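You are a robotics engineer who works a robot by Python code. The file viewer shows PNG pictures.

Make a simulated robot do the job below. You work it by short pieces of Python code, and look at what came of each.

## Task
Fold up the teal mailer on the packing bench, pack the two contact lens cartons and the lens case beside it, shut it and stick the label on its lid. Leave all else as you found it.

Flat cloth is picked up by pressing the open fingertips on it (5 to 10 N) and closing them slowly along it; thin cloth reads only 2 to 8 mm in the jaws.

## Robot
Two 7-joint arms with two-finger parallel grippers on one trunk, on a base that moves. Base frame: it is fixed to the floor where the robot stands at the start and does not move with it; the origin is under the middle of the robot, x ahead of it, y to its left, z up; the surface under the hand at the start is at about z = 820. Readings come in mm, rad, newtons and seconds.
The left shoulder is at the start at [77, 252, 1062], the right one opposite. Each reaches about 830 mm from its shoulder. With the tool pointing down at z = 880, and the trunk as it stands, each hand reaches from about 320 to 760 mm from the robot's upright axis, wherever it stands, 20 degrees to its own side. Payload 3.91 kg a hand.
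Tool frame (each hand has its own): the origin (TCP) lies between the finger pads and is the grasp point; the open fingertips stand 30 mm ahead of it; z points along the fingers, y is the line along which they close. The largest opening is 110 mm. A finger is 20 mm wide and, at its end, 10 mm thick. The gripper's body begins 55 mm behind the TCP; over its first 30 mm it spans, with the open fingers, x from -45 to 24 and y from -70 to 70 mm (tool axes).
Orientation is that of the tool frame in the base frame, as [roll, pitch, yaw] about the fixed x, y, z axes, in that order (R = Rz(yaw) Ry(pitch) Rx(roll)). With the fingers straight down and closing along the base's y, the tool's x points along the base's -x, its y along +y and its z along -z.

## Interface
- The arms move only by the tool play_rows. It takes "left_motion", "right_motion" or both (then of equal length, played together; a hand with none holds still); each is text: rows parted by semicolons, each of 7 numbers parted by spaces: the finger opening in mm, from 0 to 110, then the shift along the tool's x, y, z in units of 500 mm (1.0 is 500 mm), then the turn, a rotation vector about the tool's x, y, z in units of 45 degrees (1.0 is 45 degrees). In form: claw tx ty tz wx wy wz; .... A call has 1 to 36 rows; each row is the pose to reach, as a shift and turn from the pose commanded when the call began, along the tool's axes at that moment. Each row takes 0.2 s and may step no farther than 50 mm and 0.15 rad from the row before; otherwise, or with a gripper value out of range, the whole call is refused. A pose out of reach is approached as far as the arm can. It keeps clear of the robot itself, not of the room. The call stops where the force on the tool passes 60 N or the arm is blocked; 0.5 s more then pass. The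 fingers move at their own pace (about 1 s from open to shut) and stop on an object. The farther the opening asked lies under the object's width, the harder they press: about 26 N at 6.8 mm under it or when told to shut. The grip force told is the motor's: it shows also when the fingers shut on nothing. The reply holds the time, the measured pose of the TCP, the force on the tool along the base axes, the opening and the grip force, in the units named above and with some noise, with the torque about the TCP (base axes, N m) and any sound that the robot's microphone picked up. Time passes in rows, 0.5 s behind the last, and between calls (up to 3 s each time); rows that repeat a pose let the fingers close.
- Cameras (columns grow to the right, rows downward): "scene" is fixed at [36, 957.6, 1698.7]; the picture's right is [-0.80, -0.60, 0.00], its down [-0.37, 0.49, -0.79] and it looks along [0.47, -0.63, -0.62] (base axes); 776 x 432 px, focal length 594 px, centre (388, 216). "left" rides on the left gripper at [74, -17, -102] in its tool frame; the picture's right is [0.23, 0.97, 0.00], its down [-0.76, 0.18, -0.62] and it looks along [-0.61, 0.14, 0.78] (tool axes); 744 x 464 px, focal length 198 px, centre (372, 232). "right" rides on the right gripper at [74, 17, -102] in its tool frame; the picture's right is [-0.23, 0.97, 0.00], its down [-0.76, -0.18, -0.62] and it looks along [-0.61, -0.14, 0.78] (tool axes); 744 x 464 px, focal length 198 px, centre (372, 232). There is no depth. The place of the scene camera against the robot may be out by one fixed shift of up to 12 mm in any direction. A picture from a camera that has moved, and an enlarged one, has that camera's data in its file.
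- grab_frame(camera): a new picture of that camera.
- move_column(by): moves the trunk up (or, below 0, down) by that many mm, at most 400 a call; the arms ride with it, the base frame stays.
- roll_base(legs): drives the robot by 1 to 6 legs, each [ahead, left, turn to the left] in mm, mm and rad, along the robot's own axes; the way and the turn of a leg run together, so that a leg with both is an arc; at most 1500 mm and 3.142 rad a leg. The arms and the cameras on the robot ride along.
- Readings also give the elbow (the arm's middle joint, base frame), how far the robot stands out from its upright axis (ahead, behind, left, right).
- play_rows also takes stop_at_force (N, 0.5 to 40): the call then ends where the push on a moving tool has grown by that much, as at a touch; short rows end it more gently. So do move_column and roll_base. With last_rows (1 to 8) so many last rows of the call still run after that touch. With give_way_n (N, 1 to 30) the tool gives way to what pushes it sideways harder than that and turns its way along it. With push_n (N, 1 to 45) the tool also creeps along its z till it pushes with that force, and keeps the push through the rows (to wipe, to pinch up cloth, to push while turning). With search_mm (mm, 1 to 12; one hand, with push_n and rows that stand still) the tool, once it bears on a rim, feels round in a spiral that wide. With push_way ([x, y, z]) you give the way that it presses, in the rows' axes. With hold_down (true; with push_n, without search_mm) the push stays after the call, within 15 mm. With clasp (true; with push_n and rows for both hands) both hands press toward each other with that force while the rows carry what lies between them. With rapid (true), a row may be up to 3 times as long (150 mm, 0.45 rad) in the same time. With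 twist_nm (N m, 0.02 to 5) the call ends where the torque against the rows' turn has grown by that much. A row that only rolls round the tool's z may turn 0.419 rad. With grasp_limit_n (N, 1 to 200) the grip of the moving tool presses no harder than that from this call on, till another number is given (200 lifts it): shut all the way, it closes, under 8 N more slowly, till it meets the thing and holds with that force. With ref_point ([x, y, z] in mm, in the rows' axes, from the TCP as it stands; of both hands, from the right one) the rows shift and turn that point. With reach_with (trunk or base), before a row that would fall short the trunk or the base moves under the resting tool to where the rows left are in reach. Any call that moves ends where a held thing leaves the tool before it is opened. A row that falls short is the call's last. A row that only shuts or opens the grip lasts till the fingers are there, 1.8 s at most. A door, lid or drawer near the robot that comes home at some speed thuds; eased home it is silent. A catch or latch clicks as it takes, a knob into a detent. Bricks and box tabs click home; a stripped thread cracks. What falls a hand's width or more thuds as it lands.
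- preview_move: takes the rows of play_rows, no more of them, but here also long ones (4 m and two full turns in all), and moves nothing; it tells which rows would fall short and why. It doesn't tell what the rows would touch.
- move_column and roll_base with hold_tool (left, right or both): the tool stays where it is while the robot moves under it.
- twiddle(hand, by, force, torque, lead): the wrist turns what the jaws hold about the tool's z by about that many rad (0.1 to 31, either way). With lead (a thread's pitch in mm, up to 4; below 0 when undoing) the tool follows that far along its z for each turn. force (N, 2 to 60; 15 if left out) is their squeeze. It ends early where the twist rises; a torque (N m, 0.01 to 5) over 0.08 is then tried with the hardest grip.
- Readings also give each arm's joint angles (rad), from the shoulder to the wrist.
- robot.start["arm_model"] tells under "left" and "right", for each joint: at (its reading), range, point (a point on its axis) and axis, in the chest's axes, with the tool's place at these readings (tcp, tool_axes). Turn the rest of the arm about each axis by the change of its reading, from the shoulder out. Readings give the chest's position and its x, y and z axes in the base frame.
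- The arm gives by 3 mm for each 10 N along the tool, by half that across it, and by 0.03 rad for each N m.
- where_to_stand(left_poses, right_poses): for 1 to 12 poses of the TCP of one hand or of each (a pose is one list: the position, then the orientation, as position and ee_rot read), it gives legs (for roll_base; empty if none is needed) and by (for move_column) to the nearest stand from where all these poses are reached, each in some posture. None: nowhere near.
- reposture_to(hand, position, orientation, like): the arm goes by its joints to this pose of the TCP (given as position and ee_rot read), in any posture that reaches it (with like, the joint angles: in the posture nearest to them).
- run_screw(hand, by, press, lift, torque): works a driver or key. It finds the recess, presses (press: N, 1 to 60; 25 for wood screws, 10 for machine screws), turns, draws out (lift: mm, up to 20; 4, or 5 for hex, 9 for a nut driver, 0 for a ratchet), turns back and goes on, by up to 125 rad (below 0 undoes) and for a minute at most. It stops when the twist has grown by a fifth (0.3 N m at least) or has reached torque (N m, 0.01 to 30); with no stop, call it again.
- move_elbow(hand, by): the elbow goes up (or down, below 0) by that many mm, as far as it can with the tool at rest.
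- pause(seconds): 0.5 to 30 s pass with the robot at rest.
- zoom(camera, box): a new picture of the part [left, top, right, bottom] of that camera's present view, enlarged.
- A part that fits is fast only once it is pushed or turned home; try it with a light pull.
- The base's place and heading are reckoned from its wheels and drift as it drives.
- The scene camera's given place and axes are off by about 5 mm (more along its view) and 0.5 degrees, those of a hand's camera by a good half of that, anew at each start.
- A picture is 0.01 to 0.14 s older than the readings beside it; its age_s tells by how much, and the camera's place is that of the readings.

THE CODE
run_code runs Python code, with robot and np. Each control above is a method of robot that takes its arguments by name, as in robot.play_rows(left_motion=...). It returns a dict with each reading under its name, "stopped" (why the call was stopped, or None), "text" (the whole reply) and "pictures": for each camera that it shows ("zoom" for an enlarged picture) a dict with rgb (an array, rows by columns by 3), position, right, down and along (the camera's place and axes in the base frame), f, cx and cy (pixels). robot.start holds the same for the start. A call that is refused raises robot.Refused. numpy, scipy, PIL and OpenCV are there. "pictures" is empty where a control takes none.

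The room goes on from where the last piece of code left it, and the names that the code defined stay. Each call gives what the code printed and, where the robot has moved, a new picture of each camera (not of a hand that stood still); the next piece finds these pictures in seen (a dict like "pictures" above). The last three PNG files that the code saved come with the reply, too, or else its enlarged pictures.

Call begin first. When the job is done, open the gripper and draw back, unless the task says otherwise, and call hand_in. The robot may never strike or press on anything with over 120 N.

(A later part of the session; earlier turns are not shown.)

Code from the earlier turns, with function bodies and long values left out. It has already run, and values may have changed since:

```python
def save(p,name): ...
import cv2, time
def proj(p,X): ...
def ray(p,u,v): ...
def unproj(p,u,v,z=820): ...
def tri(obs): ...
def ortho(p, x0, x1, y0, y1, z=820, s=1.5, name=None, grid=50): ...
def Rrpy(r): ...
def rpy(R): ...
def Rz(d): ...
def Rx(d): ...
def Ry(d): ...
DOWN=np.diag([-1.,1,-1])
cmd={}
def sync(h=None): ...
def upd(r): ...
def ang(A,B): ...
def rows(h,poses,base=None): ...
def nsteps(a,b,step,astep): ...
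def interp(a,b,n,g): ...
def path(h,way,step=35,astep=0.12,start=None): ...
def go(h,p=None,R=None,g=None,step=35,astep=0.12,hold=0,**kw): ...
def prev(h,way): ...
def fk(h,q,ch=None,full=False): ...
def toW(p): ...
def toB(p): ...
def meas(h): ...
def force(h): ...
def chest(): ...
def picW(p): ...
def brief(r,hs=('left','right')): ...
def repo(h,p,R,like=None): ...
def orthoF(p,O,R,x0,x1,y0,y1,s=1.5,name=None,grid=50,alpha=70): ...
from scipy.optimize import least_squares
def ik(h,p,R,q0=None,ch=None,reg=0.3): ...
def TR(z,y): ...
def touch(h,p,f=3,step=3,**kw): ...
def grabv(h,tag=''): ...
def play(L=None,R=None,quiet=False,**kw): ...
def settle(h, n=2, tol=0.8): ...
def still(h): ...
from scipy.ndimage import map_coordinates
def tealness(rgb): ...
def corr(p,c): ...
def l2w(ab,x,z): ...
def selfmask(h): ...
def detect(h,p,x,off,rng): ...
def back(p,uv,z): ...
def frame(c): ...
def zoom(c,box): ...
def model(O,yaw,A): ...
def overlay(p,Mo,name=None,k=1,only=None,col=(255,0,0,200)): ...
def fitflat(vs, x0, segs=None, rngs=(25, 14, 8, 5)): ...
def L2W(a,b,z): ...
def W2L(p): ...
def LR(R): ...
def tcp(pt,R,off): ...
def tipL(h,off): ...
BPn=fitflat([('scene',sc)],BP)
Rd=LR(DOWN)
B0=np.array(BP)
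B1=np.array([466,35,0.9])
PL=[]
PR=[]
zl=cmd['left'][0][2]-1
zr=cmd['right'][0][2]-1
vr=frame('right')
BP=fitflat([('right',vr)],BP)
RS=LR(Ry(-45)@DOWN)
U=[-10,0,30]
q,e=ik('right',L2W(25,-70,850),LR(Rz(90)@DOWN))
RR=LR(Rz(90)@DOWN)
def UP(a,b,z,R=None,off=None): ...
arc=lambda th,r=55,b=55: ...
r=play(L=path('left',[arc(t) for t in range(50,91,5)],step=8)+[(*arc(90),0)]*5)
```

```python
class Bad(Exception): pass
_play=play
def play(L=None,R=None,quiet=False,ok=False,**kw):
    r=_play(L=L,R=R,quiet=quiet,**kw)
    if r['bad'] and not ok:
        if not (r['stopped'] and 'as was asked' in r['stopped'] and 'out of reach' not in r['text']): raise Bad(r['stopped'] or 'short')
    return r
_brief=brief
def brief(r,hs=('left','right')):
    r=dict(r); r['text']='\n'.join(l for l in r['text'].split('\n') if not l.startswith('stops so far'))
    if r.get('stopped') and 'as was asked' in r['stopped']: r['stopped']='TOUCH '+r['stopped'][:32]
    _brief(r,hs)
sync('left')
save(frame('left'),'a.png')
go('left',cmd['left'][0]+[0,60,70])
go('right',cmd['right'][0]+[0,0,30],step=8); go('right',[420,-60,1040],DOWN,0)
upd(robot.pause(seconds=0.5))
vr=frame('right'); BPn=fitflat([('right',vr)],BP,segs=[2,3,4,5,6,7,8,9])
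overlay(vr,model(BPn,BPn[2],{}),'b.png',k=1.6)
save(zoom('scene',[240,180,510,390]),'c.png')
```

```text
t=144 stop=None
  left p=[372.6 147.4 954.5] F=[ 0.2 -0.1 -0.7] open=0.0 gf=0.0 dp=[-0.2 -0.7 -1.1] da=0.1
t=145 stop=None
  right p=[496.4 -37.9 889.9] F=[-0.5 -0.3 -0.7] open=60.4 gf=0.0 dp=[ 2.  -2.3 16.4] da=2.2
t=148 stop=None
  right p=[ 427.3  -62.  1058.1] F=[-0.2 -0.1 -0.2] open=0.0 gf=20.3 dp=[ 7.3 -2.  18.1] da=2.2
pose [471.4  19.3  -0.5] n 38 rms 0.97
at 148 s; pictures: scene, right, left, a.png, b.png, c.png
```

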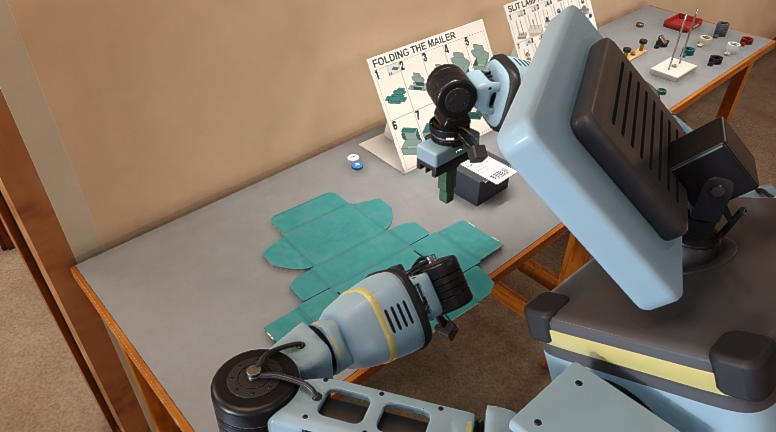

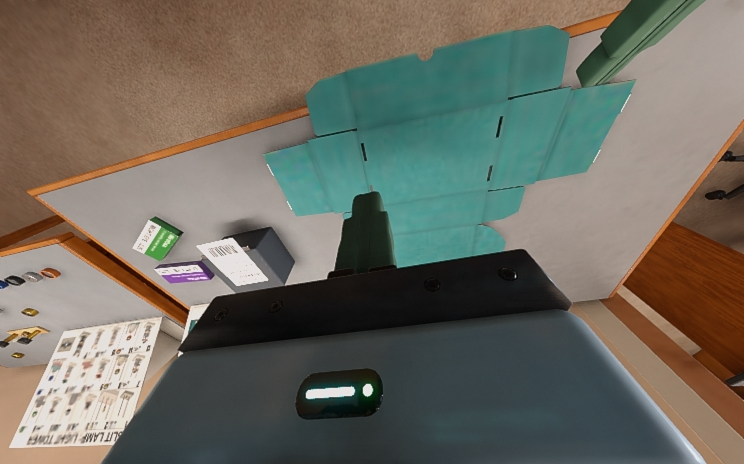

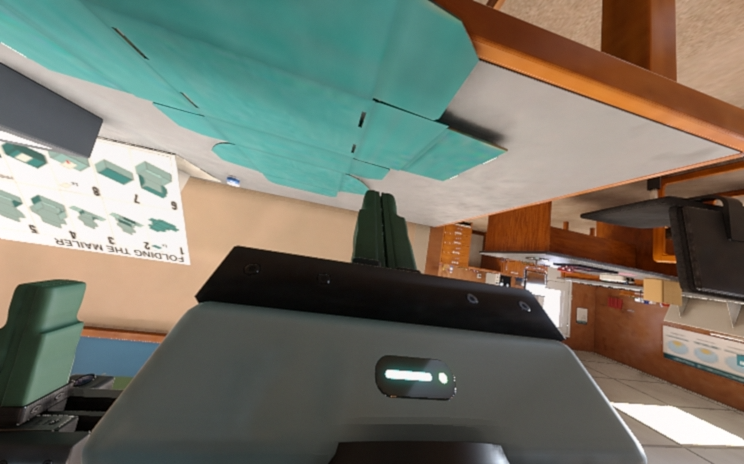

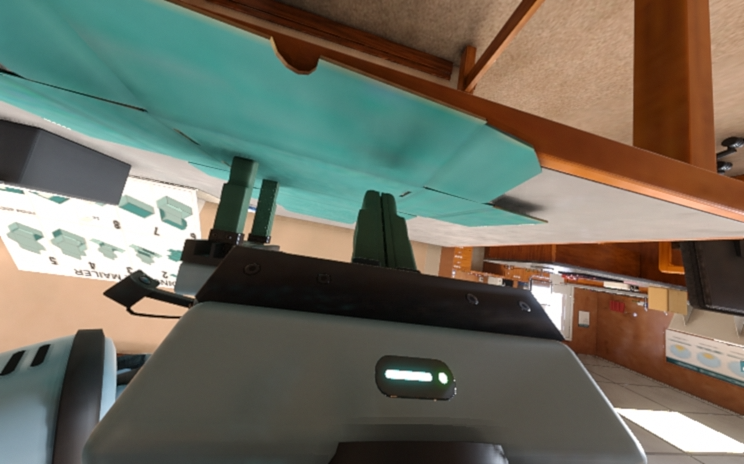

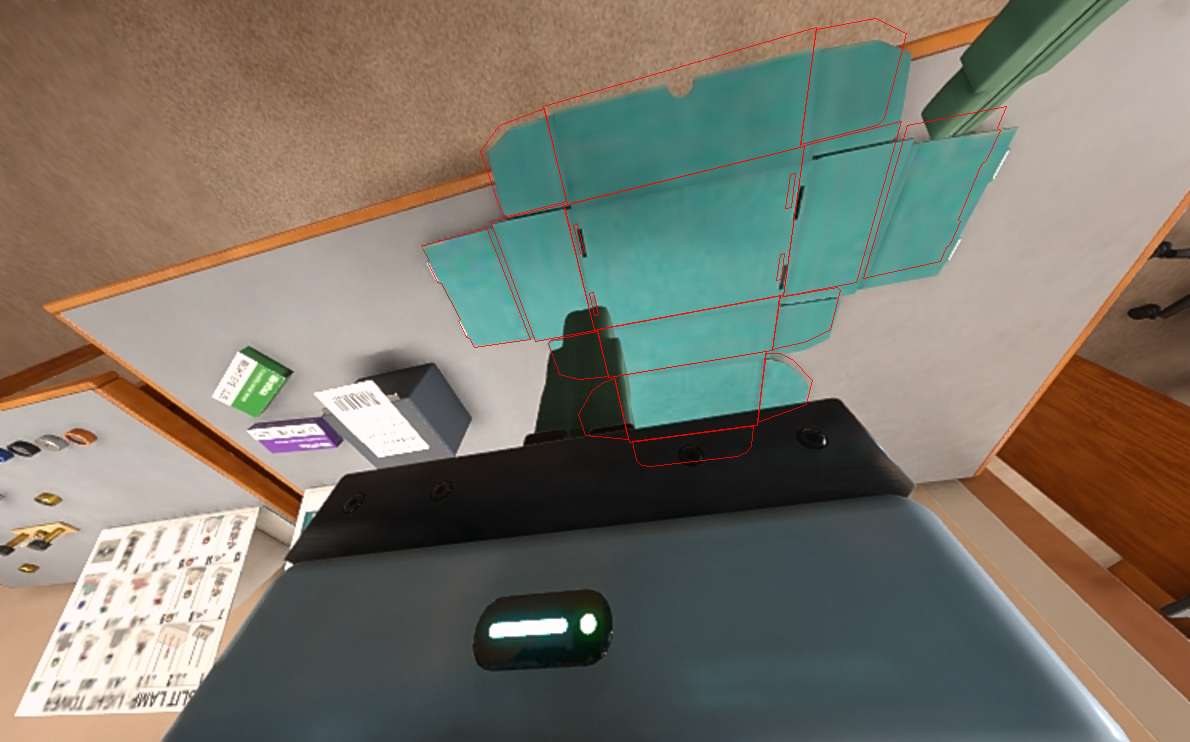

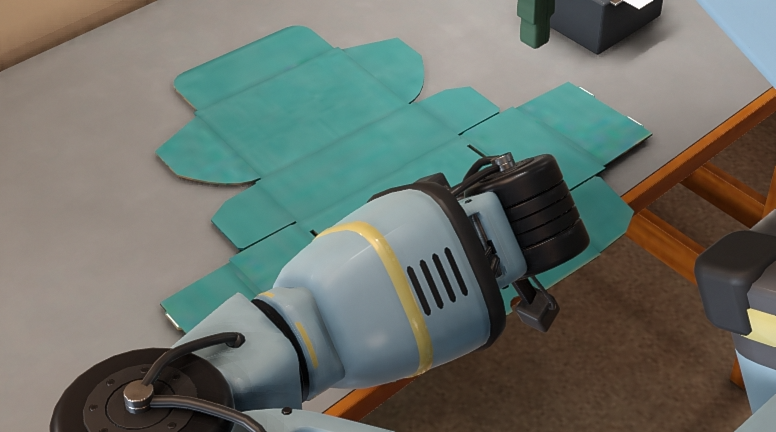

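```python
sync()
def play(L=None,R=None,quiet=False,ok=False,check=True,**kw):
    if check:
        d={k:list(v) for k,v in (('left',L),('right',R)) if v}
        n=max(len(v) for v in d.values())
        for k in d: d[k]+= [d[k][-1]]*(n-len(d[k]))
        idx=sorted(set(np.linspace(0,n-1,min(n,36)).round().astype(int)))
        t=robot.preview_move(**{k+'_motion':rows(k,[v[i] for i in idx]) for k,v in d.items()})['text']
        if 'every row is in reach' not in t: print('PREVIEW:',t); raise Bad('preview')
    r=_play(L=L,R=R,quiet=quiet,**kw)
    if r['stopped'] and 'now the measured one' in r['stopped']: sync()
    if r['bad'] and not ok:
        if not (r['stopped'] and 'as was asked' in r['stopped'] and 'out of reach' not in r['text']): raise Bad(r['stopped'] or 'short')
    return r
def tealmask(p): return tealness(p['rgb'])
def render(p,Mo,k=1):
    H,W=np.asarray(p['rgb']).shape[:2]; m=np.zeros((H,W),'uint8')
    for n,P in Mo.items():
        if isinstance(P,tuple) or n.startswith('slot'): continue
        uv,z=proj(p,P)
        if z.min()<5: continue
        cv2.fillPoly(m,[np.round((np.clip(uv,-5000,5000)-.5)*16).astype('int32')],1,shift=4)
    return cv2.morphologyEx(m,cv2.MORPH_CLOSE,np.ones((3,3),'uint8'))
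def mkmodel(st):
    Mo=model([st['x'],st['y']],st['yaw'],st)
    if st.get('z',0) or st.get('pitch',0) or st.get('roll',0):
        O=np.array([st['x'],st['y'],822.7]); Q=Rz(st['yaw'])@Ry(st.get('pitch',0))@Rx(st.get('roll',0))@Rz(-st['yaw']); dz=np.array([0,0,st.get('z',0)])
        for n,P in Mo.items(): Mo[n]=(Q@P[0],Q@(P[1]-O)+O+dz) if isinstance(P,tuple) else (P-O)@Q.T+O+dz
    return Mo
def fit(vs,st,keys,rngs=(20,12,7,4,3),only=None,verbose=True):
    st=dict(st); Ts=[tealness(p['rgb']) for h,p in vs]
    for rng in rngs:
        Mo=mkmodel(st); obs=[]
        for vi,(h,p) in enumerate(vs):
            M=render(p,Mo); T=Ts[vi]; H,W=M.shape; sm=selfmask(h) if p['f']<200 else None; rgb=np.asarray(p['rgb'],float)
            for n,P in Mo.items():
                if isinstance(P,tuple) or n.startswith('slot') or (only and n not in only): continue
                for i in range(len(P)):
                    A,B=P[i],P[(i+1)%len(P)]; L=np.linalg.norm(B-A)
                    if L<12: continue
                    (ua,ub),zz=proj(p,[A,B])
                    if zz.min()<5: continue
                    d=(ub-ua)/(np.linalg.norm(ub-ua)+1e-9); nn=np.array([-d[1],d[0]])
                    for t in np.linspace(4/L,1-4/L,int(L/7)+1):
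                        u,z=proj(p,A+(B-A)*t); sc_=p['f']/z; rp=max(2.5,rng*sc_)
                        if not(rp+3<u[0]<W-rp-3 and rp+3<u[1]<H-rp-3): continue
                        e=max(2.2,min(3*sc_,rp)); i1=M[int(u[1]+e*nn[1]),int(u[0]+e*nn[0])]; i2=M[int(u[1]-e*nn[1]),int(u[0]-e*nn[0])]
                        if i1==i2: continue
                        no=nn if i2 else -nn; ts=np.linspace(-rp,rp,41); q=u+ts[:,None]*no
                        if sm is not None and sm[q[:,1].astype(int),q[:,0].astype(int)].any(): continue
                        v=map_coordinates(T,[q[:,1]-.5,q[:,0]-.5],order=1)
                        if v[:4].mean()<0.3 or v[-4:].mean()>0.03 or rgb[int(q[-1,1]),int(q[-1,0])].sum()<150: continue
                        thr=min(0.25,(v[:4].mean()+v[-4:].mean())/2); j=np.argmax(v<thr); w=(v[j-1]-thr)/(v[j-1]-v[j]+1e-9)
                        obs.append((vi,n,i,t,q[j-1]+(q[j]-q[j-1])*w,no,sc_))
        x0=np.array([st.get(k,0) for k in keys],float)
        def res(xx):
            s=dict(st); s.update(zip(keys,xx)); Mo=mkmodel(s); o=np.zeros(len(obs))
            for vi,(h,p) in enumerate(vs):
                ii=[k for k,ob in enumerate(obs) if ob[0]==vi]
                if not ii: continue
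                X=np.array([Mo[obs[k][1]][obs[k][2]]*(1-obs[k][3])+Mo[obs[k][1]][(obs[k][2]+1)%len(Mo[obs[k][1]])]*obs[k][3] for k in ii])
                u,z=proj(p,X); o[ii]=((u-np.array([obs[k][4] for k in ii]))*np.array([obs[k][5] for k in ii])).sum(1)/np.array([obs[k][6] for k in ii])
            return np.r_[o,(xx-x0)*0.05]
        s=least_squares(res,x0,loss='cauchy',f_scale=max(1,rng/4)); st.update(zip(keys,map(float,s.x)))
    if verbose:
        cov=np.sqrt(np.diag(np.linalg.inv(s.jac.T@s.jac+1e-9*np.eye(len(keys)))))
        print(' '.join('%s=%.1f(%.1f)'%(k,st[k],c) for k,c in zip(keys,cov)),'n=%d med=%.2f'%(len(obs),np.median(np.abs(s.fun[:len(obs)]))))
    return st
vr=frame('right'); vl=frame('left'); sc=zoom('scene',[240,180,510,390])
ST=dict(x=473,y=22,yaw=-2,F=-10)
ST=fit([('right',vr),('left',vl),('scene',sc)],ST,['x','y','yaw','F','z','pitch','B'])
overlay(vr,mkmodel(ST),'a.png',k=1.6); overlay(sc,mkmodel(ST),'b.png',k=1.6); overlay(vl,mkmodel(ST),'c.png',k=1.6)
```

```text
x=477.2(0.1) y=23.4(0.2) yaw=-2.5(0.0) F=-19.2(0.6) z=8.0(0.3) pitch=4.7(0.2) B=4.6(0.2) n=494 med=0.57
at 148 s; pictures: a.png, b.png, c.png
```

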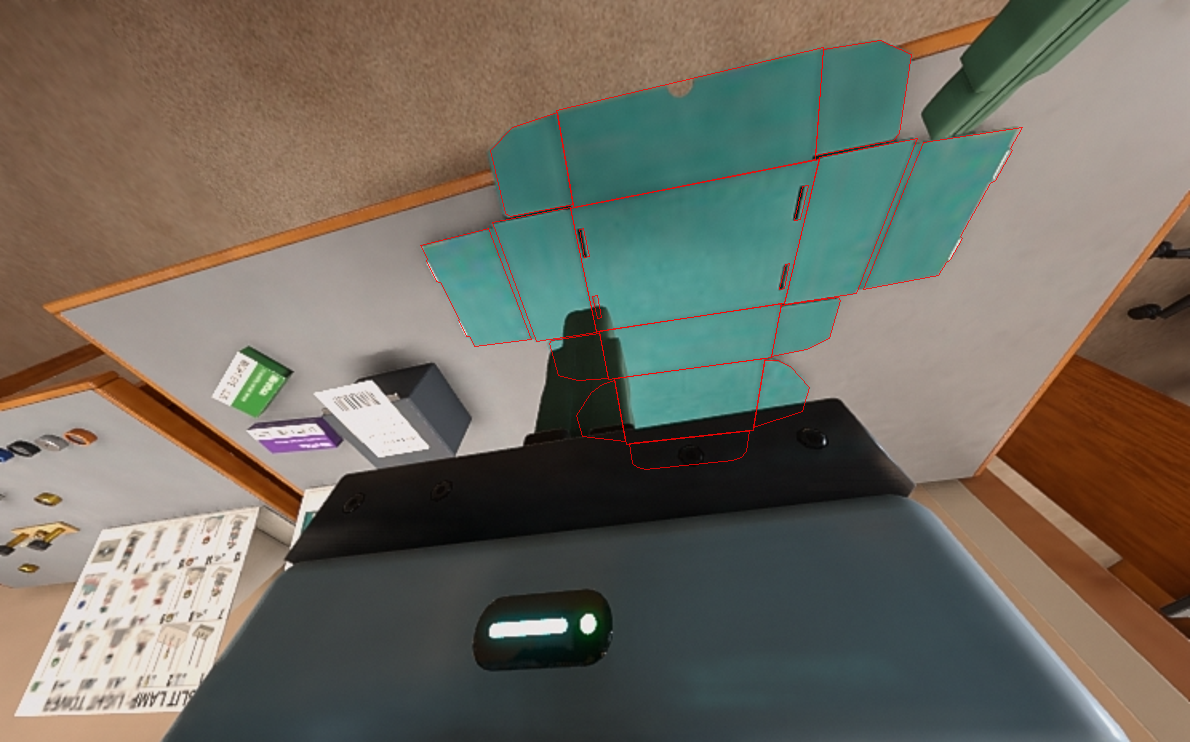

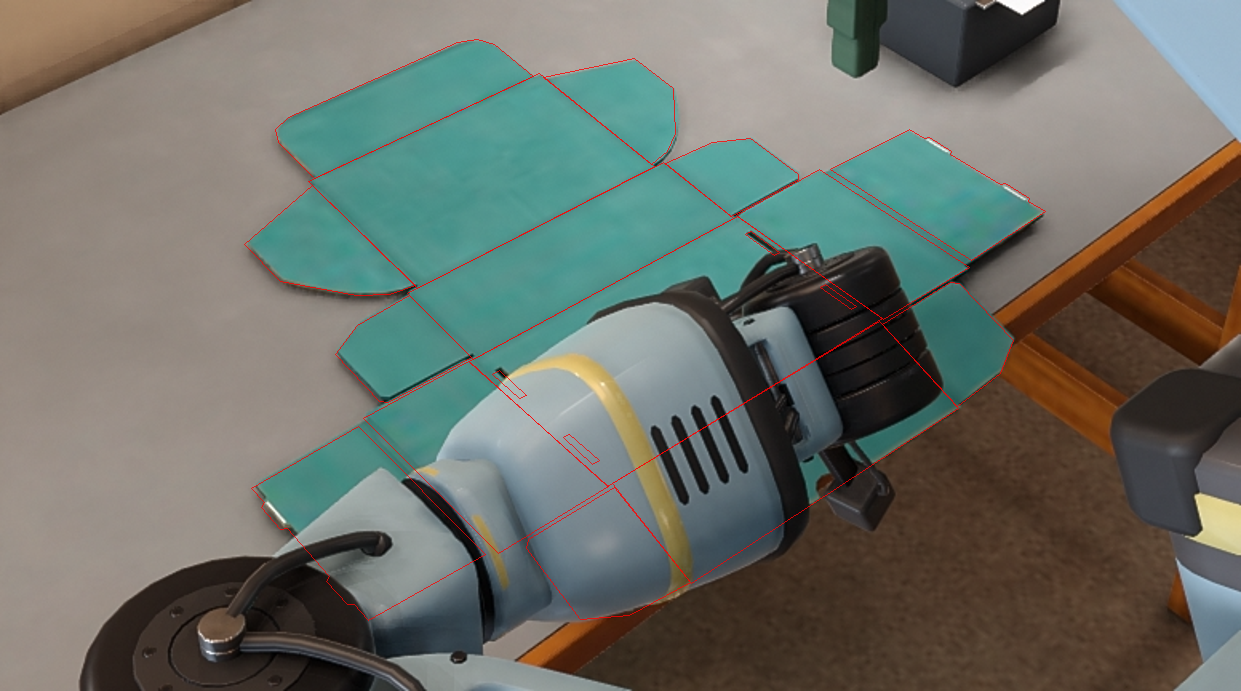

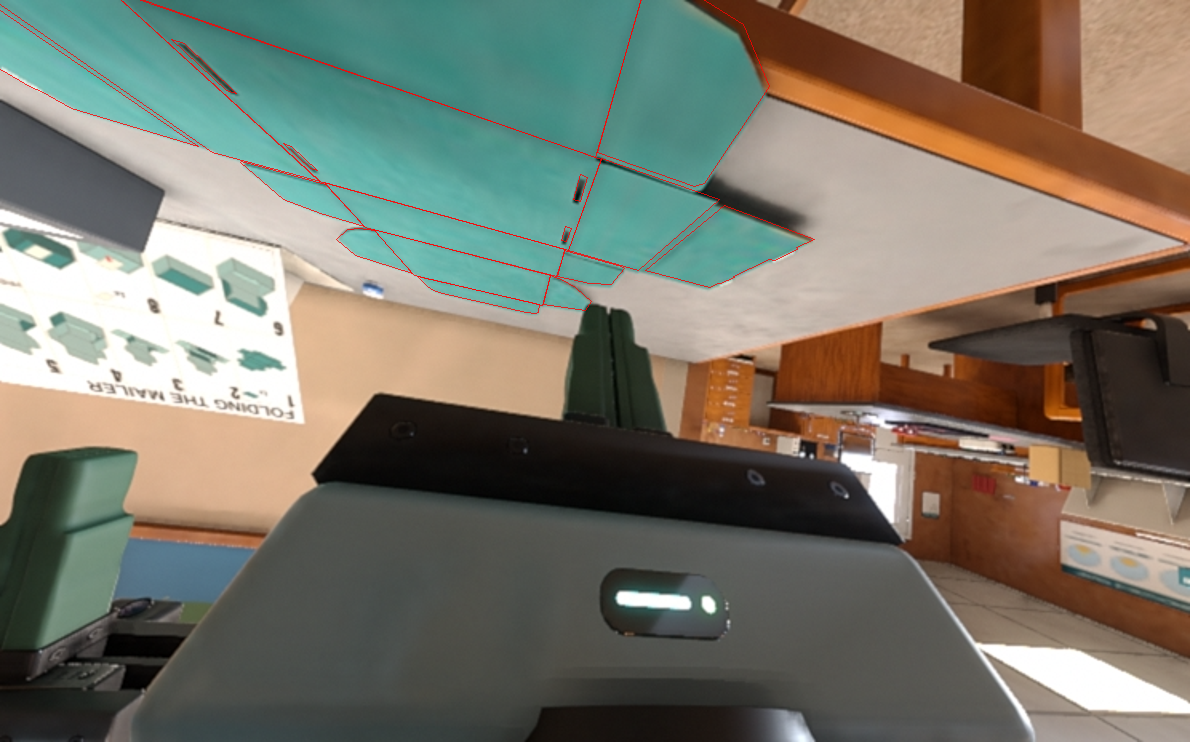

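```python
def setBP(st):
    global BP; BP=np.array([st['x'],st['y'],st['yaw']])
setBP(ST)
play(L=path('left',[(L2W(30,218,960),LR(Ry(-20)@DOWN),0),(L2W(86,218,900),LR(DOWN),0),(L2W(86,218,858),LR(DOWN),0)]),R=path('right',[(L2W(30,-218,1000),LR(DOWN),0),(L2W(86,-218,900),LR(DOWN),0),(L2W(86,-218,858),LR(DOWN),0)]))
for h,b in (('left',218),('right',-218)):
    settle(h); touch(h,L2W(86,b,845),f=3,step=1.5)
B0=np.array(BP); B1=np.array([457,25,1.0]); PL=[];PR=[]
zl=cmd['left'][0][2]; zr=cmd['right'][0][2]
for t in np.r_[0,np.linspace(0,1,10)]:
    BP=B0+(B1-B0)*t; a=84 if len(PL)==0 else 75.5
    PL.append((L2W(a,218,zl),LR(DOWN),0)); PR.append((L2W(a,-218,zr),LR(DOWN),0))
play(L=PL,R=PR)
play(L=path('left',[(cmd['left'][0]+[6,0,1],),(cmd['left'][0]+[6,0,60],),([400,230,980],)]),R=path('right',[(cmd['right'][0]+[6,0,1],),(cmd['right'][0]+[6,0,60],),([410,-100,1020],)]))
ST.update(x=459,y=25,yaw=1)
def look(keys,box=(240,150,520,400),hs=('left','right'),show=True,**kw):
    global ST,VS
    upd(robot.pause(seconds=0.5))
    VS=[(h,frame(h)) for h in hs]+([('scene',zoom('scene',box))] if box else [])
    if keys: ST=fit(VS,ST,keys,**kw); setBP(ST)
    if show:
        for (h,p),n in zip(VS,'abc'): overlay(p,mkmodel(ST),n+'.png',k=1.5)
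look(['x','y','yaw','F','z','pitch','B'],show=False)
overlay(VS[1][1],mkmodel(ST),'a.png',k=1.5)
```

```text
t=151 stop=None
  left p=[575.4 237.8 858.3] F=[-1.   0.2 -0.4] open=0.0 gf=0.1 dp=[2.6 0.4 0.3] da=0.3
  right p=[ 554.5 -196.1  857.6] F=[ 0.1 -0.2 -0.1] open=0.0 gf=20.8 dp=[ 1.1  2.1 -0.4] da=0.2
t=154 stop=TOUCH stopped in row 9 (left hand): th
  left p=[572.1 237.2 849.8] F=[ 0.1  0.4 -0.2] open=0.0 gf=0.1 dp=[-0.7 -0.2  0. ] da=0.3
t=158 stop=TOUCH stopped in row 9 (right hand): t
  right p=[ 552.5 -196.8  849.7] F=[-0.3  0.4  0.7] open=0.0 gf=20.7 dp=[-0.9  1.4 -0.1] da=0.3
t=161 stop=None
  left p=[528.  244.3 849.2] F=[ 0.1 -0.4 -0.2] open=0.0 gf=0.1 dp=[-0.7 -0.  -0.6] da=0.1
  right p=[ 536.2 -189.7  851. ] F=[ 0.3 -0.5 -0.4] open=0.0 gf=20.3 dp=[-0.1  2.   1.2] da=0.4
t=163 stop=None
  left p=[399.2 228.8 982.5] F=[ 0.2  0.1 -0.9] open=0.0 gf=0.0 dp=[-0.8 -1.2  2.5] da=0.4
  right p=[ 408.4  -99.5 1020.1] F=[-0.7  0.4  0.4] open=0.0 gf=20.6 dp=[-1.6  0.5  0.1] da=0.4
x=456.4(0.1) y=20.2(0.2) yaw=1.3(0.0) F=-16.2(0.6) z=2.9(0.3) pitch=3.3(0.2) B=3.6(0.3) n=380 med=0.42
at 164 s; pictures: scene, right, left, a.png
```

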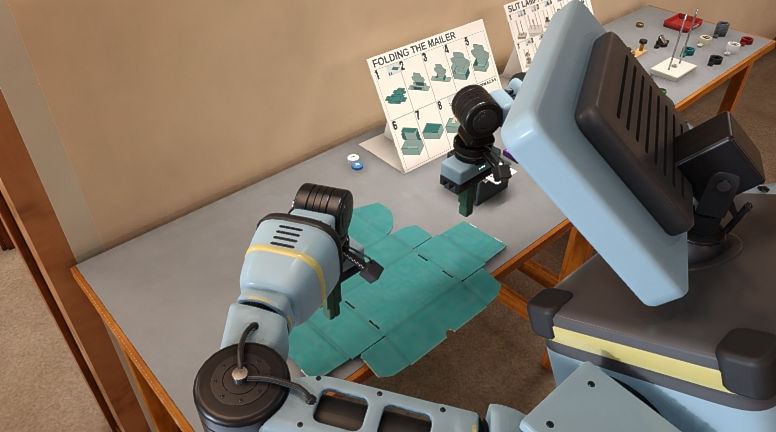

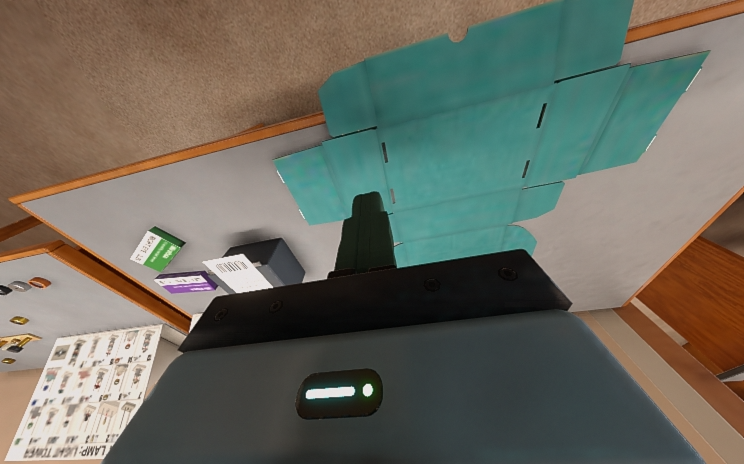

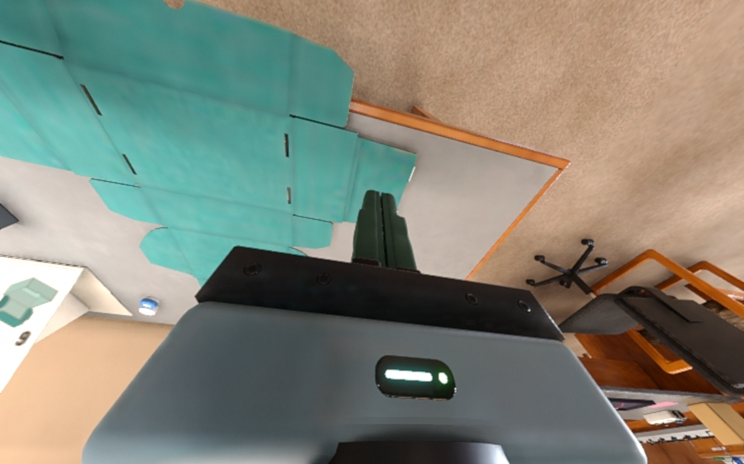

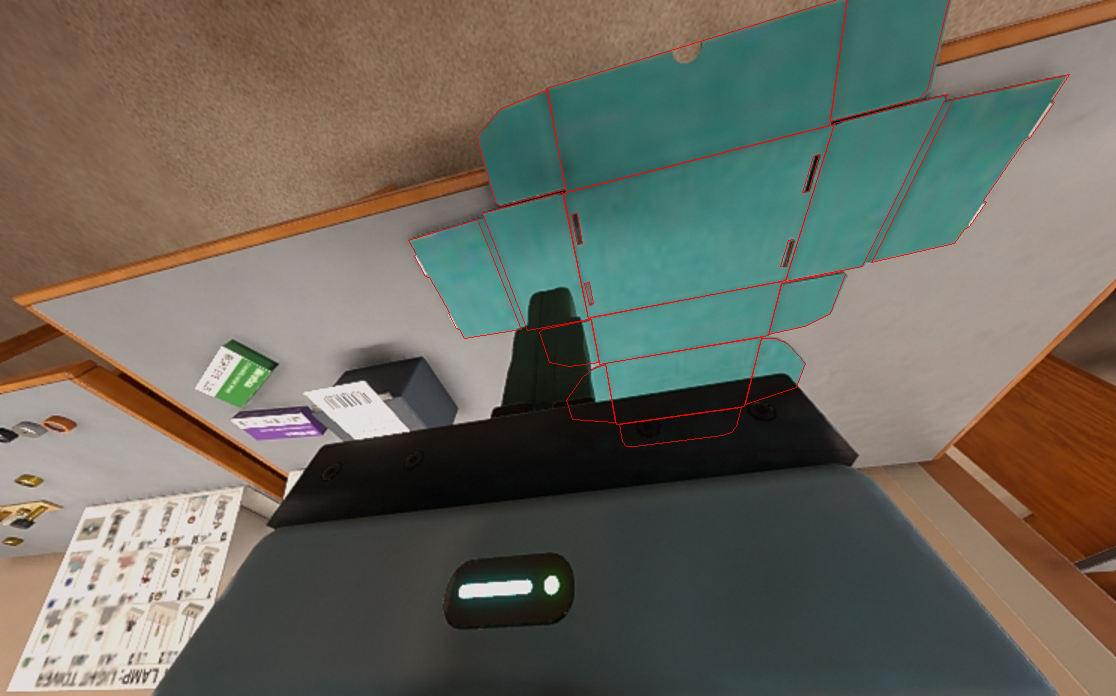

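```python
def hold(h,a,b,R,g,depth=7):
    go(h,L2W(a,b,905),R,g,quiet=True); go(h,L2W(a,b,866),quiet=True); settle(h)
    go(h,L2W(a,b,852.3-depth),step=4,hold=2)
RR=LR(Rz(90)@DOWN); RS=LR(Ry(-45)@DOWN)
hold('right',25,-70,RR,60)
R30=LR(Ry(-20)@DOWN)
play(L=path('left',[(*UP(-165,70,930,R30),10),(*UP(-170,45,840,R30),10),(*UP(-165,45,790),0),UP(-150,45,780)])); settle('left')
play(L=path('left',[UP(-118,45,785)],step=8),stop_at_force=5); print(tipL('left',U))
```

```text
t=171 stop=None
  right p=[482.7 -48.6 853.5] F=[ 0.3 -0.1 14.1] open=60.4 gf=0.3 dp=[-0.3  0.6  8.2] da=0.3
t=174 stop=None
  left p=[277.9  58.8 795.2] F=[ 0.5 -0.5 -0.2] open=0.0 gf=20.8 dp=[ 0.7 -2.5  1.1] da=0.3
t=177 stop=None
  left p=[309.2  63.4 800.2] F=[0.2 0.6 0.1] open=0.0 gf=20.4 dp=[0.  1.4 1.1] da=0.4
[-118.    46.5  785.9]
at 177 s; pictures: scene, right, left
```

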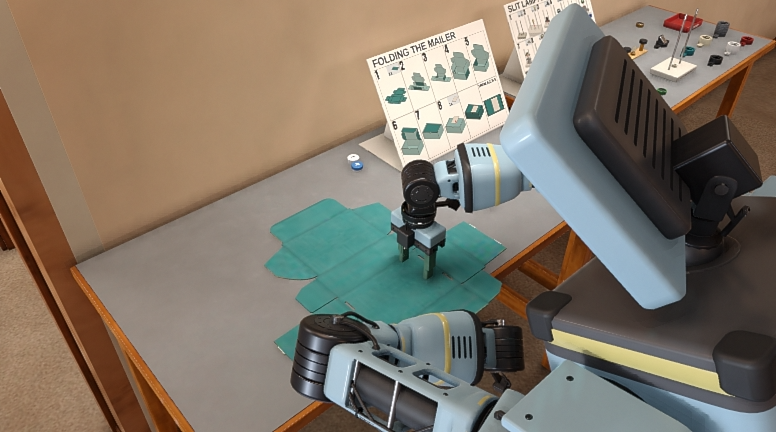

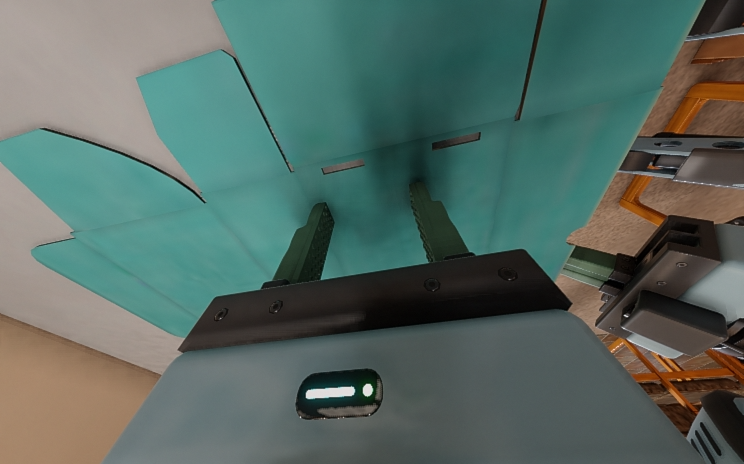

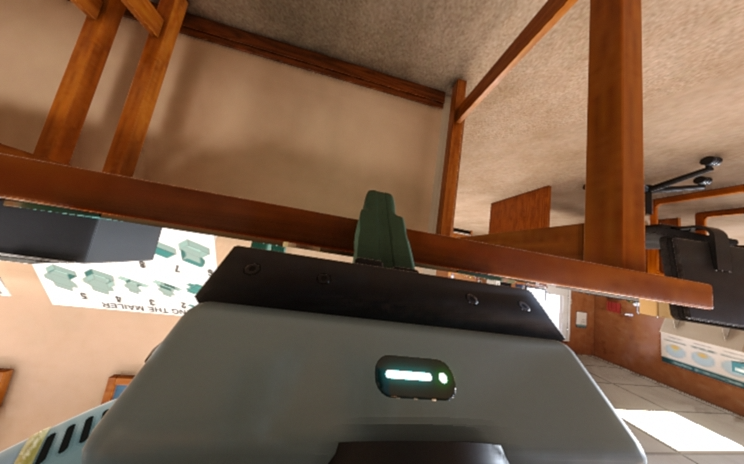

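```python
arc=lambda th,r=55,b=45:UP(-69.5-r*np.cos(np.radians(th))-1.2*np.sin(np.radians(th)),b,821+r*np.sin(np.radians(th))-1.2*np.cos(np.radians(th)))
r=play(L=path('left',[UP(-118,45,839),arc(45)],step=6),stop_at_force=10)
assert not r['stopped']
r=play(L=path('left',[arc(t) for t in range(50,91,5)],step=8)+[(*arc(90),0)]*8,stop_at_force=10)
ST.update(F=90,z=0,pitch=0,B=0)
look(['x','y','yaw','F'],show=False); overlay(VS[1][1],mkmodel(ST),'a.png',k=1.5)
r=play(L=path('left',[arc(45,60),UP(-150,45,870)],step=8))
ST.update(F=65)
look(['x','y','yaw','F'],show=False); overlay(VS[1][1],mkmodel(ST),'b.png',k=1.5);overlay(VS[0][1],mkmodel(ST),'c.png',k=1.5)
```

```text
t=180 stop=None
  left p=[317.   61.7 872.7] F=[-1.2 -0.  -2.6] open=0.0 gf=20.5 dp=[-0.9 -0.5 -0.5] da=0.3
t=184 stop=None
  left p=[353.7  63.5 893. ] F=[-3.3 -0.3 -0.7] open=0.0 gf=20.2 dp=[-2.7  0.5  2.9] da=0.4
x=458.1(0.2) y=21.6(0.2) yaw=-0.7(0.1) F=84.3(0.3) n=294 med=0.37
t=187 stop=None
  left p=[278.8  68.4 885.7] F=[-1.1  0.7  0.1] open=0.0 gf=21.0 dp=[-1.6  0.7  1.6] da=0.4
x=458.1(0.2) y=21.7(0.2) yaw=-0.7(0.1) F=51.6(0.3) n=333 med=0.45
at 188 s; pictures: scene, left, a.png, b.png, c.png
```

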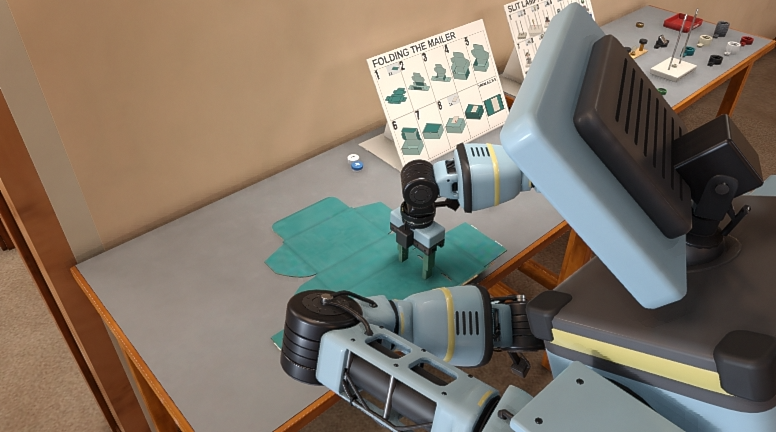

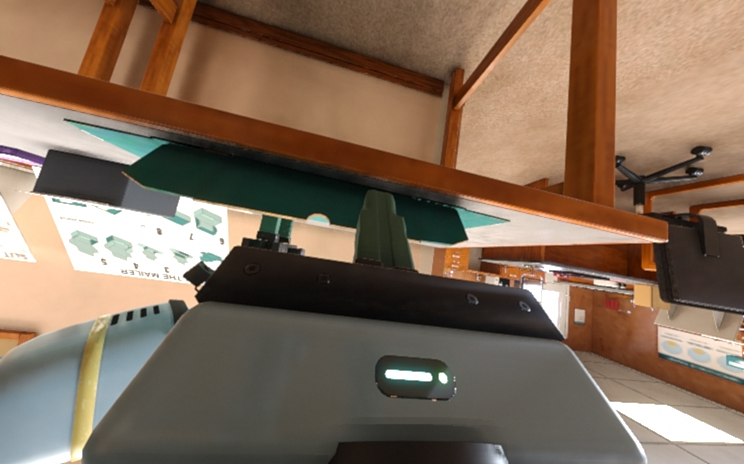

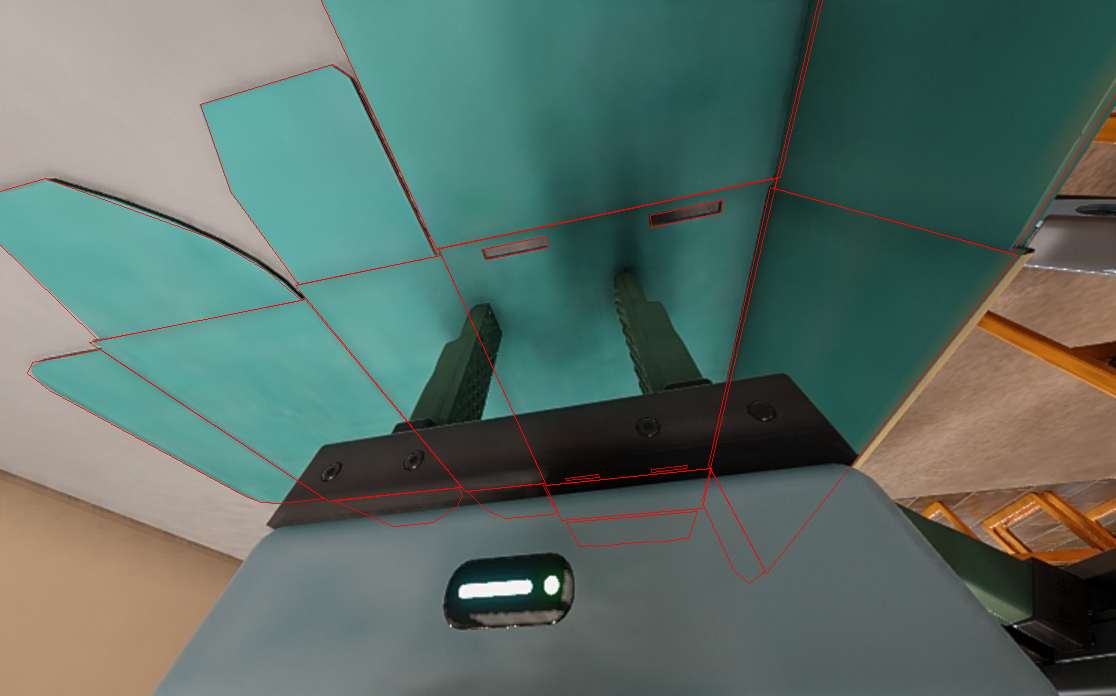

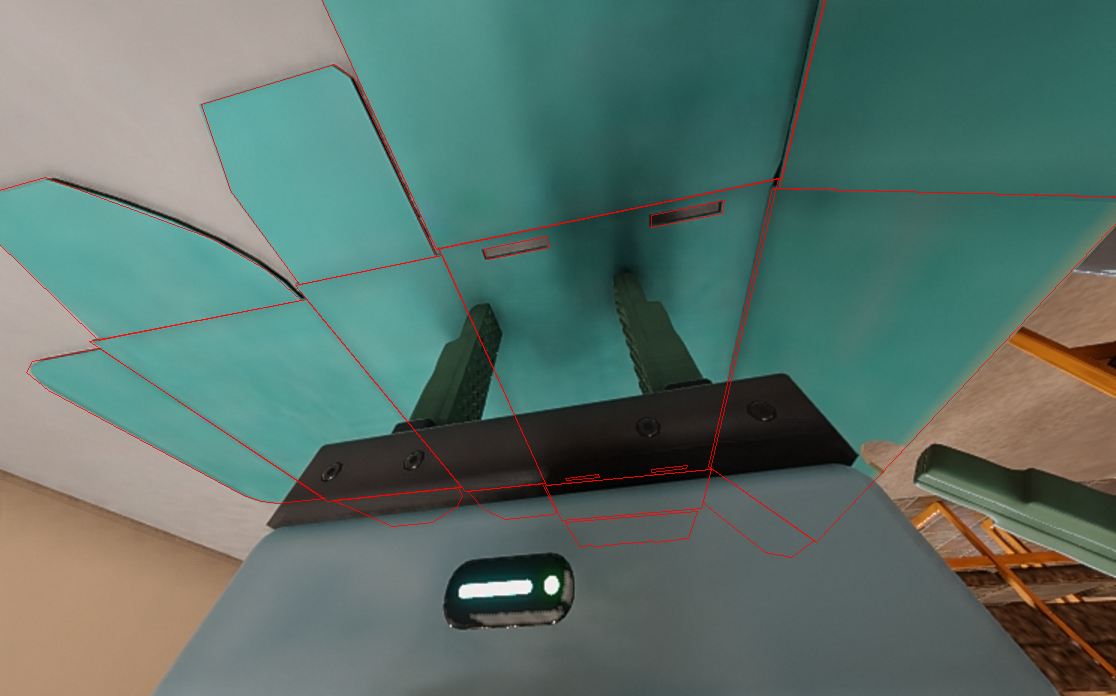

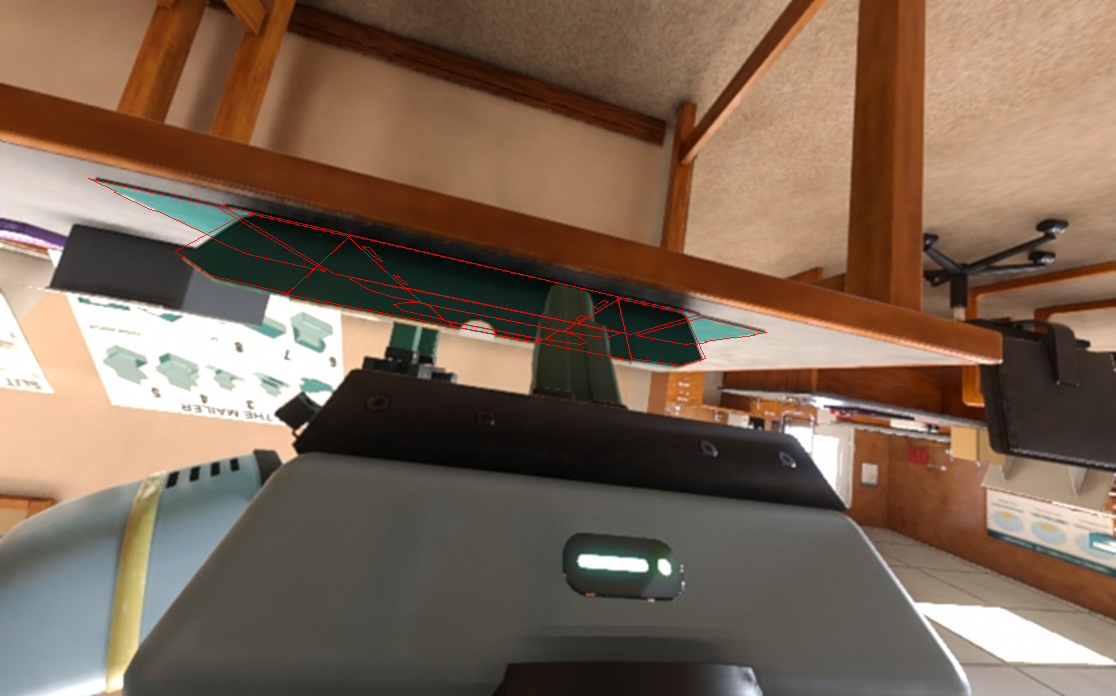

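```python
go('right',cmd['right'][0]-[0,0,4],step=2,hold=2)
RS=LR(Ry(-45)@DOWN)
r=play(L=path('left',[arc(t,58,30) for t in range(45,126,5)],step=8)+[(*arc(125,58,30),0)]*5,stop_at_force=12)
ST.update(F=120)
look(['x','y','yaw','F'],show=False); overlay(VS[1][1],mkmodel(ST),'a.png',k=1.5)
r=play(L=path('left',[arc(t,60,30) for t in range(120,60,-10)]+[UP(-130,30,885)],step=10))
ST.update(F=85)
look(['x','y','yaw','F'],show=False); overlay(VS[1][1],mkmodel(ST),'b.png',k=1.5)
upd(robot.pause(seconds=20))
look(['x','y','yaw','F'],show=False);
```

```text
t=188 stop=None
  right p=[484.4 -47.4 852.9] F=[ 1.7  1.5 19.8] open=59.8 gf=0.0 dp=[ 1.5  1.8 11.6] da=0.2
t=194 stop=None
  left p=[391.3  53.6 886.9] F=[-2.7 -0.   1.3] open=0.0 gf=20.3 dp=[-1.6  1.   3.6] da=0.5
x=457.7(0.2) y=21.0(0.2) yaw=-0.5(0.1) F=121.9(0.3) n=380 med=0.57
t=199 stop=None
  left p=[301.1  53.1 899.1] F=[ 0.7 -0.5 -0.3] open=0.0 gf=20.3 dp=[ 1.4  0.5 -0. ] da=0.2
x=457.9(0.2) y=21.2(0.2) yaw=-0.6(0.1) F=84.8(0.4) n=372 med=0.44
x=457.8(0.2) y=21.2(0.2) yaw=-0.6(0.1) F=85.0(0.4) n=367 med=0.44
at 220 s; pictures: scene, left, a.png, b.png
```

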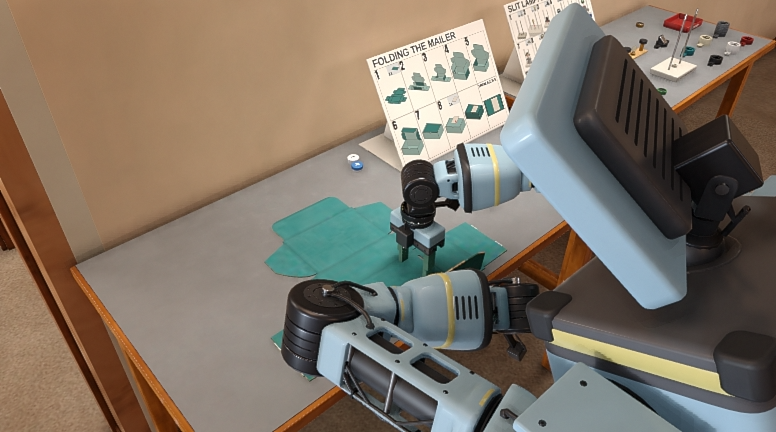

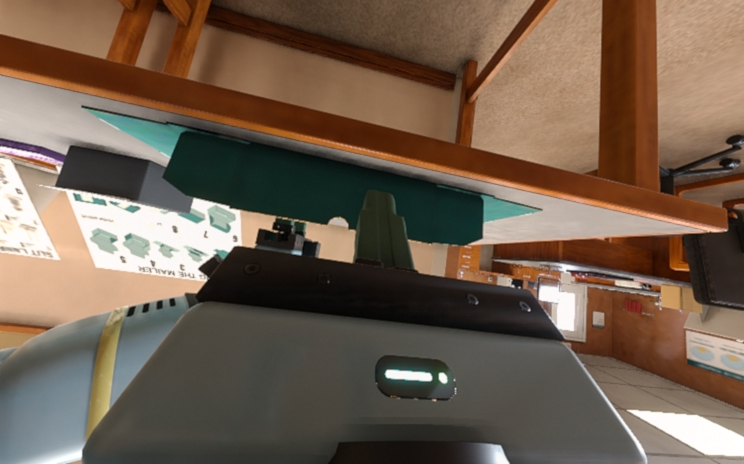

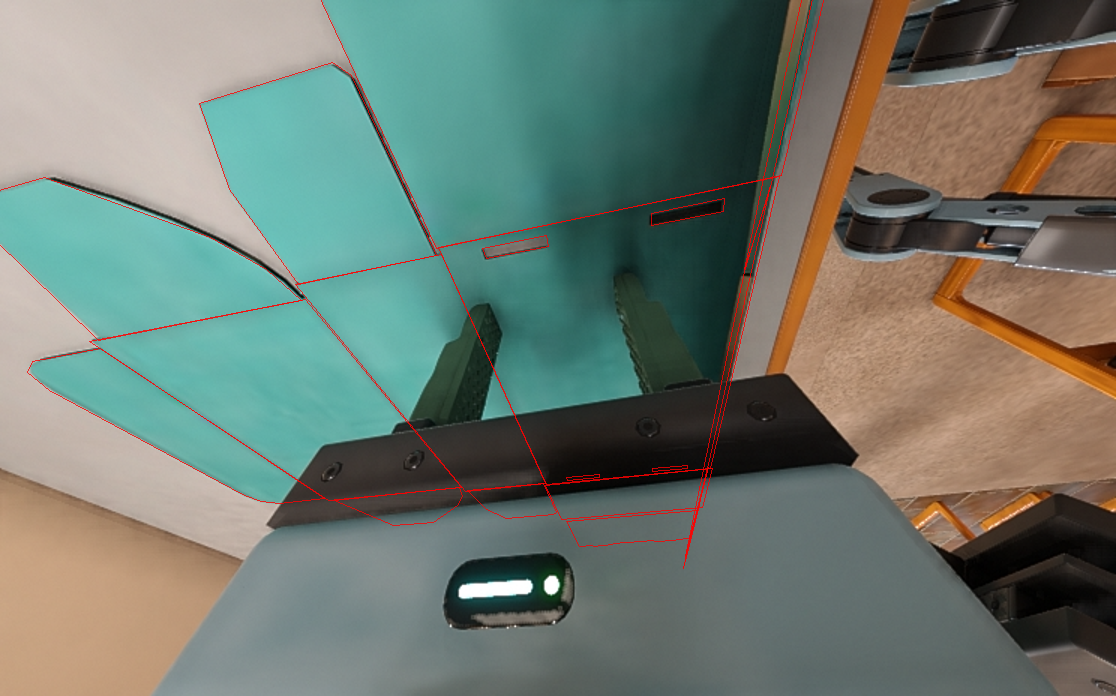

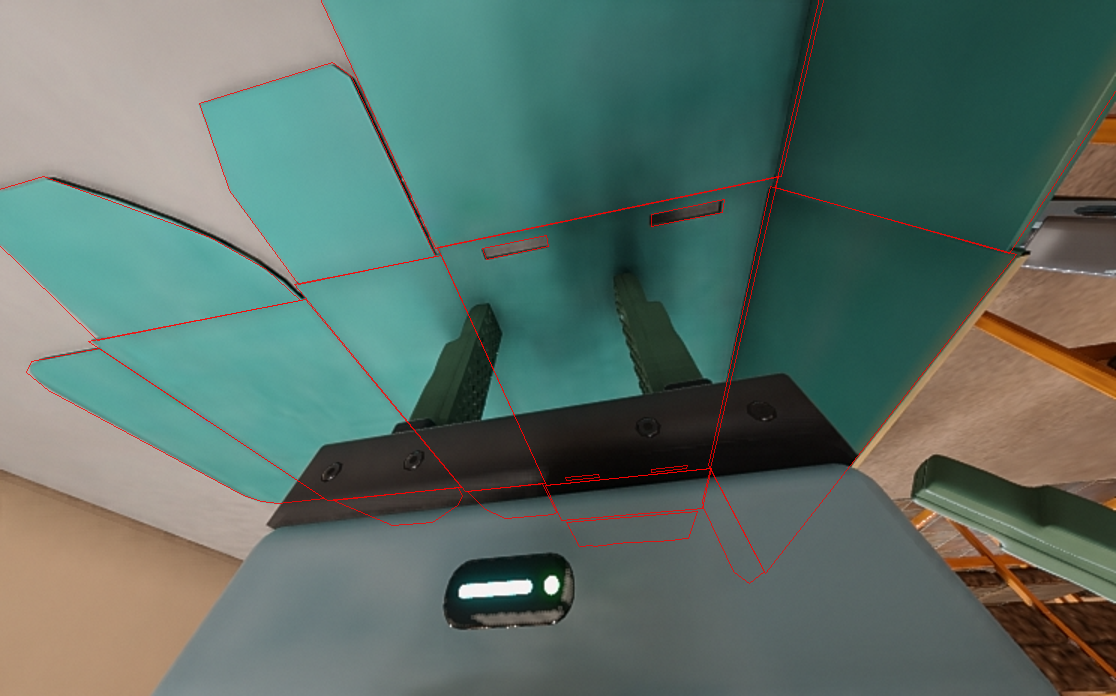

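```python
r=play(L=path('left',[arc(t,58,30) for t in list(range(75,131,5))+[131]],step=8)+[(*arc(131,58,30),0)]*3,stop_at_force=12)
ST.update(F=127)
look(['x','y','yaw','F'],show=False)
r=play(L=path('left',[arc(t,60,30) for t in range(120,60,-10)]+[UP(-130,30,885)],step=10))
ST.update(F=90)
look(['x','y','yaw','F'],show=False); overlay(VS[1][1],mkmodel(ST),'a.png',k=1.5)
go('right',cmd['right'][0]+[0,0,25],step=6,quiet=True); go('right',L2W(0,-70,970),quiet=True)
play(L=path('left',[UP(-130,60,930,R30),(L2W(-60,230,1000),DOWN)]))
look(['x','y','yaw','F'],show=False); overlay(VS[2][1],mkmodel(ST),'b.png',k=1.5)
```

```text
t=225 stop=None
  left p=[396.9  52.3 881.6] F=[-3.1 -0.1  3.8] open=0.0 gf=20.6 dp=[-0.6  0.4  1.9] da=0.4
x=458.3(0.1) y=21.4(0.2) yaw=-0.6(0.1) F=125.8(0.4) n=399 med=0.49
t=229 stop=None
  left p=[300.4  53.1 901.9] F=[0.1 0.1 0.4] open=0.0 gf=20.6 dp=[ 0.1 -0.   2.8] da=0.3
x=459.4(0.2) y=21.7(0.2) yaw=-0.7(0.0) F=91.0(0.3) n=408 med=0.46
t=235 stop=None
  left p=[401.6 251.  999.9] F=[0.  0.  0.2] open=0.0 gf=20.7 dp=[-0.5 -1.4 -0.1] da=0.3
x=459.8(0.1) y=21.8(0.2) yaw=-0.7(0.0) F=91.5(0.3) n=489 med=0.64
at 236 s; pictures: scene, right, left, a.png, b.png
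```

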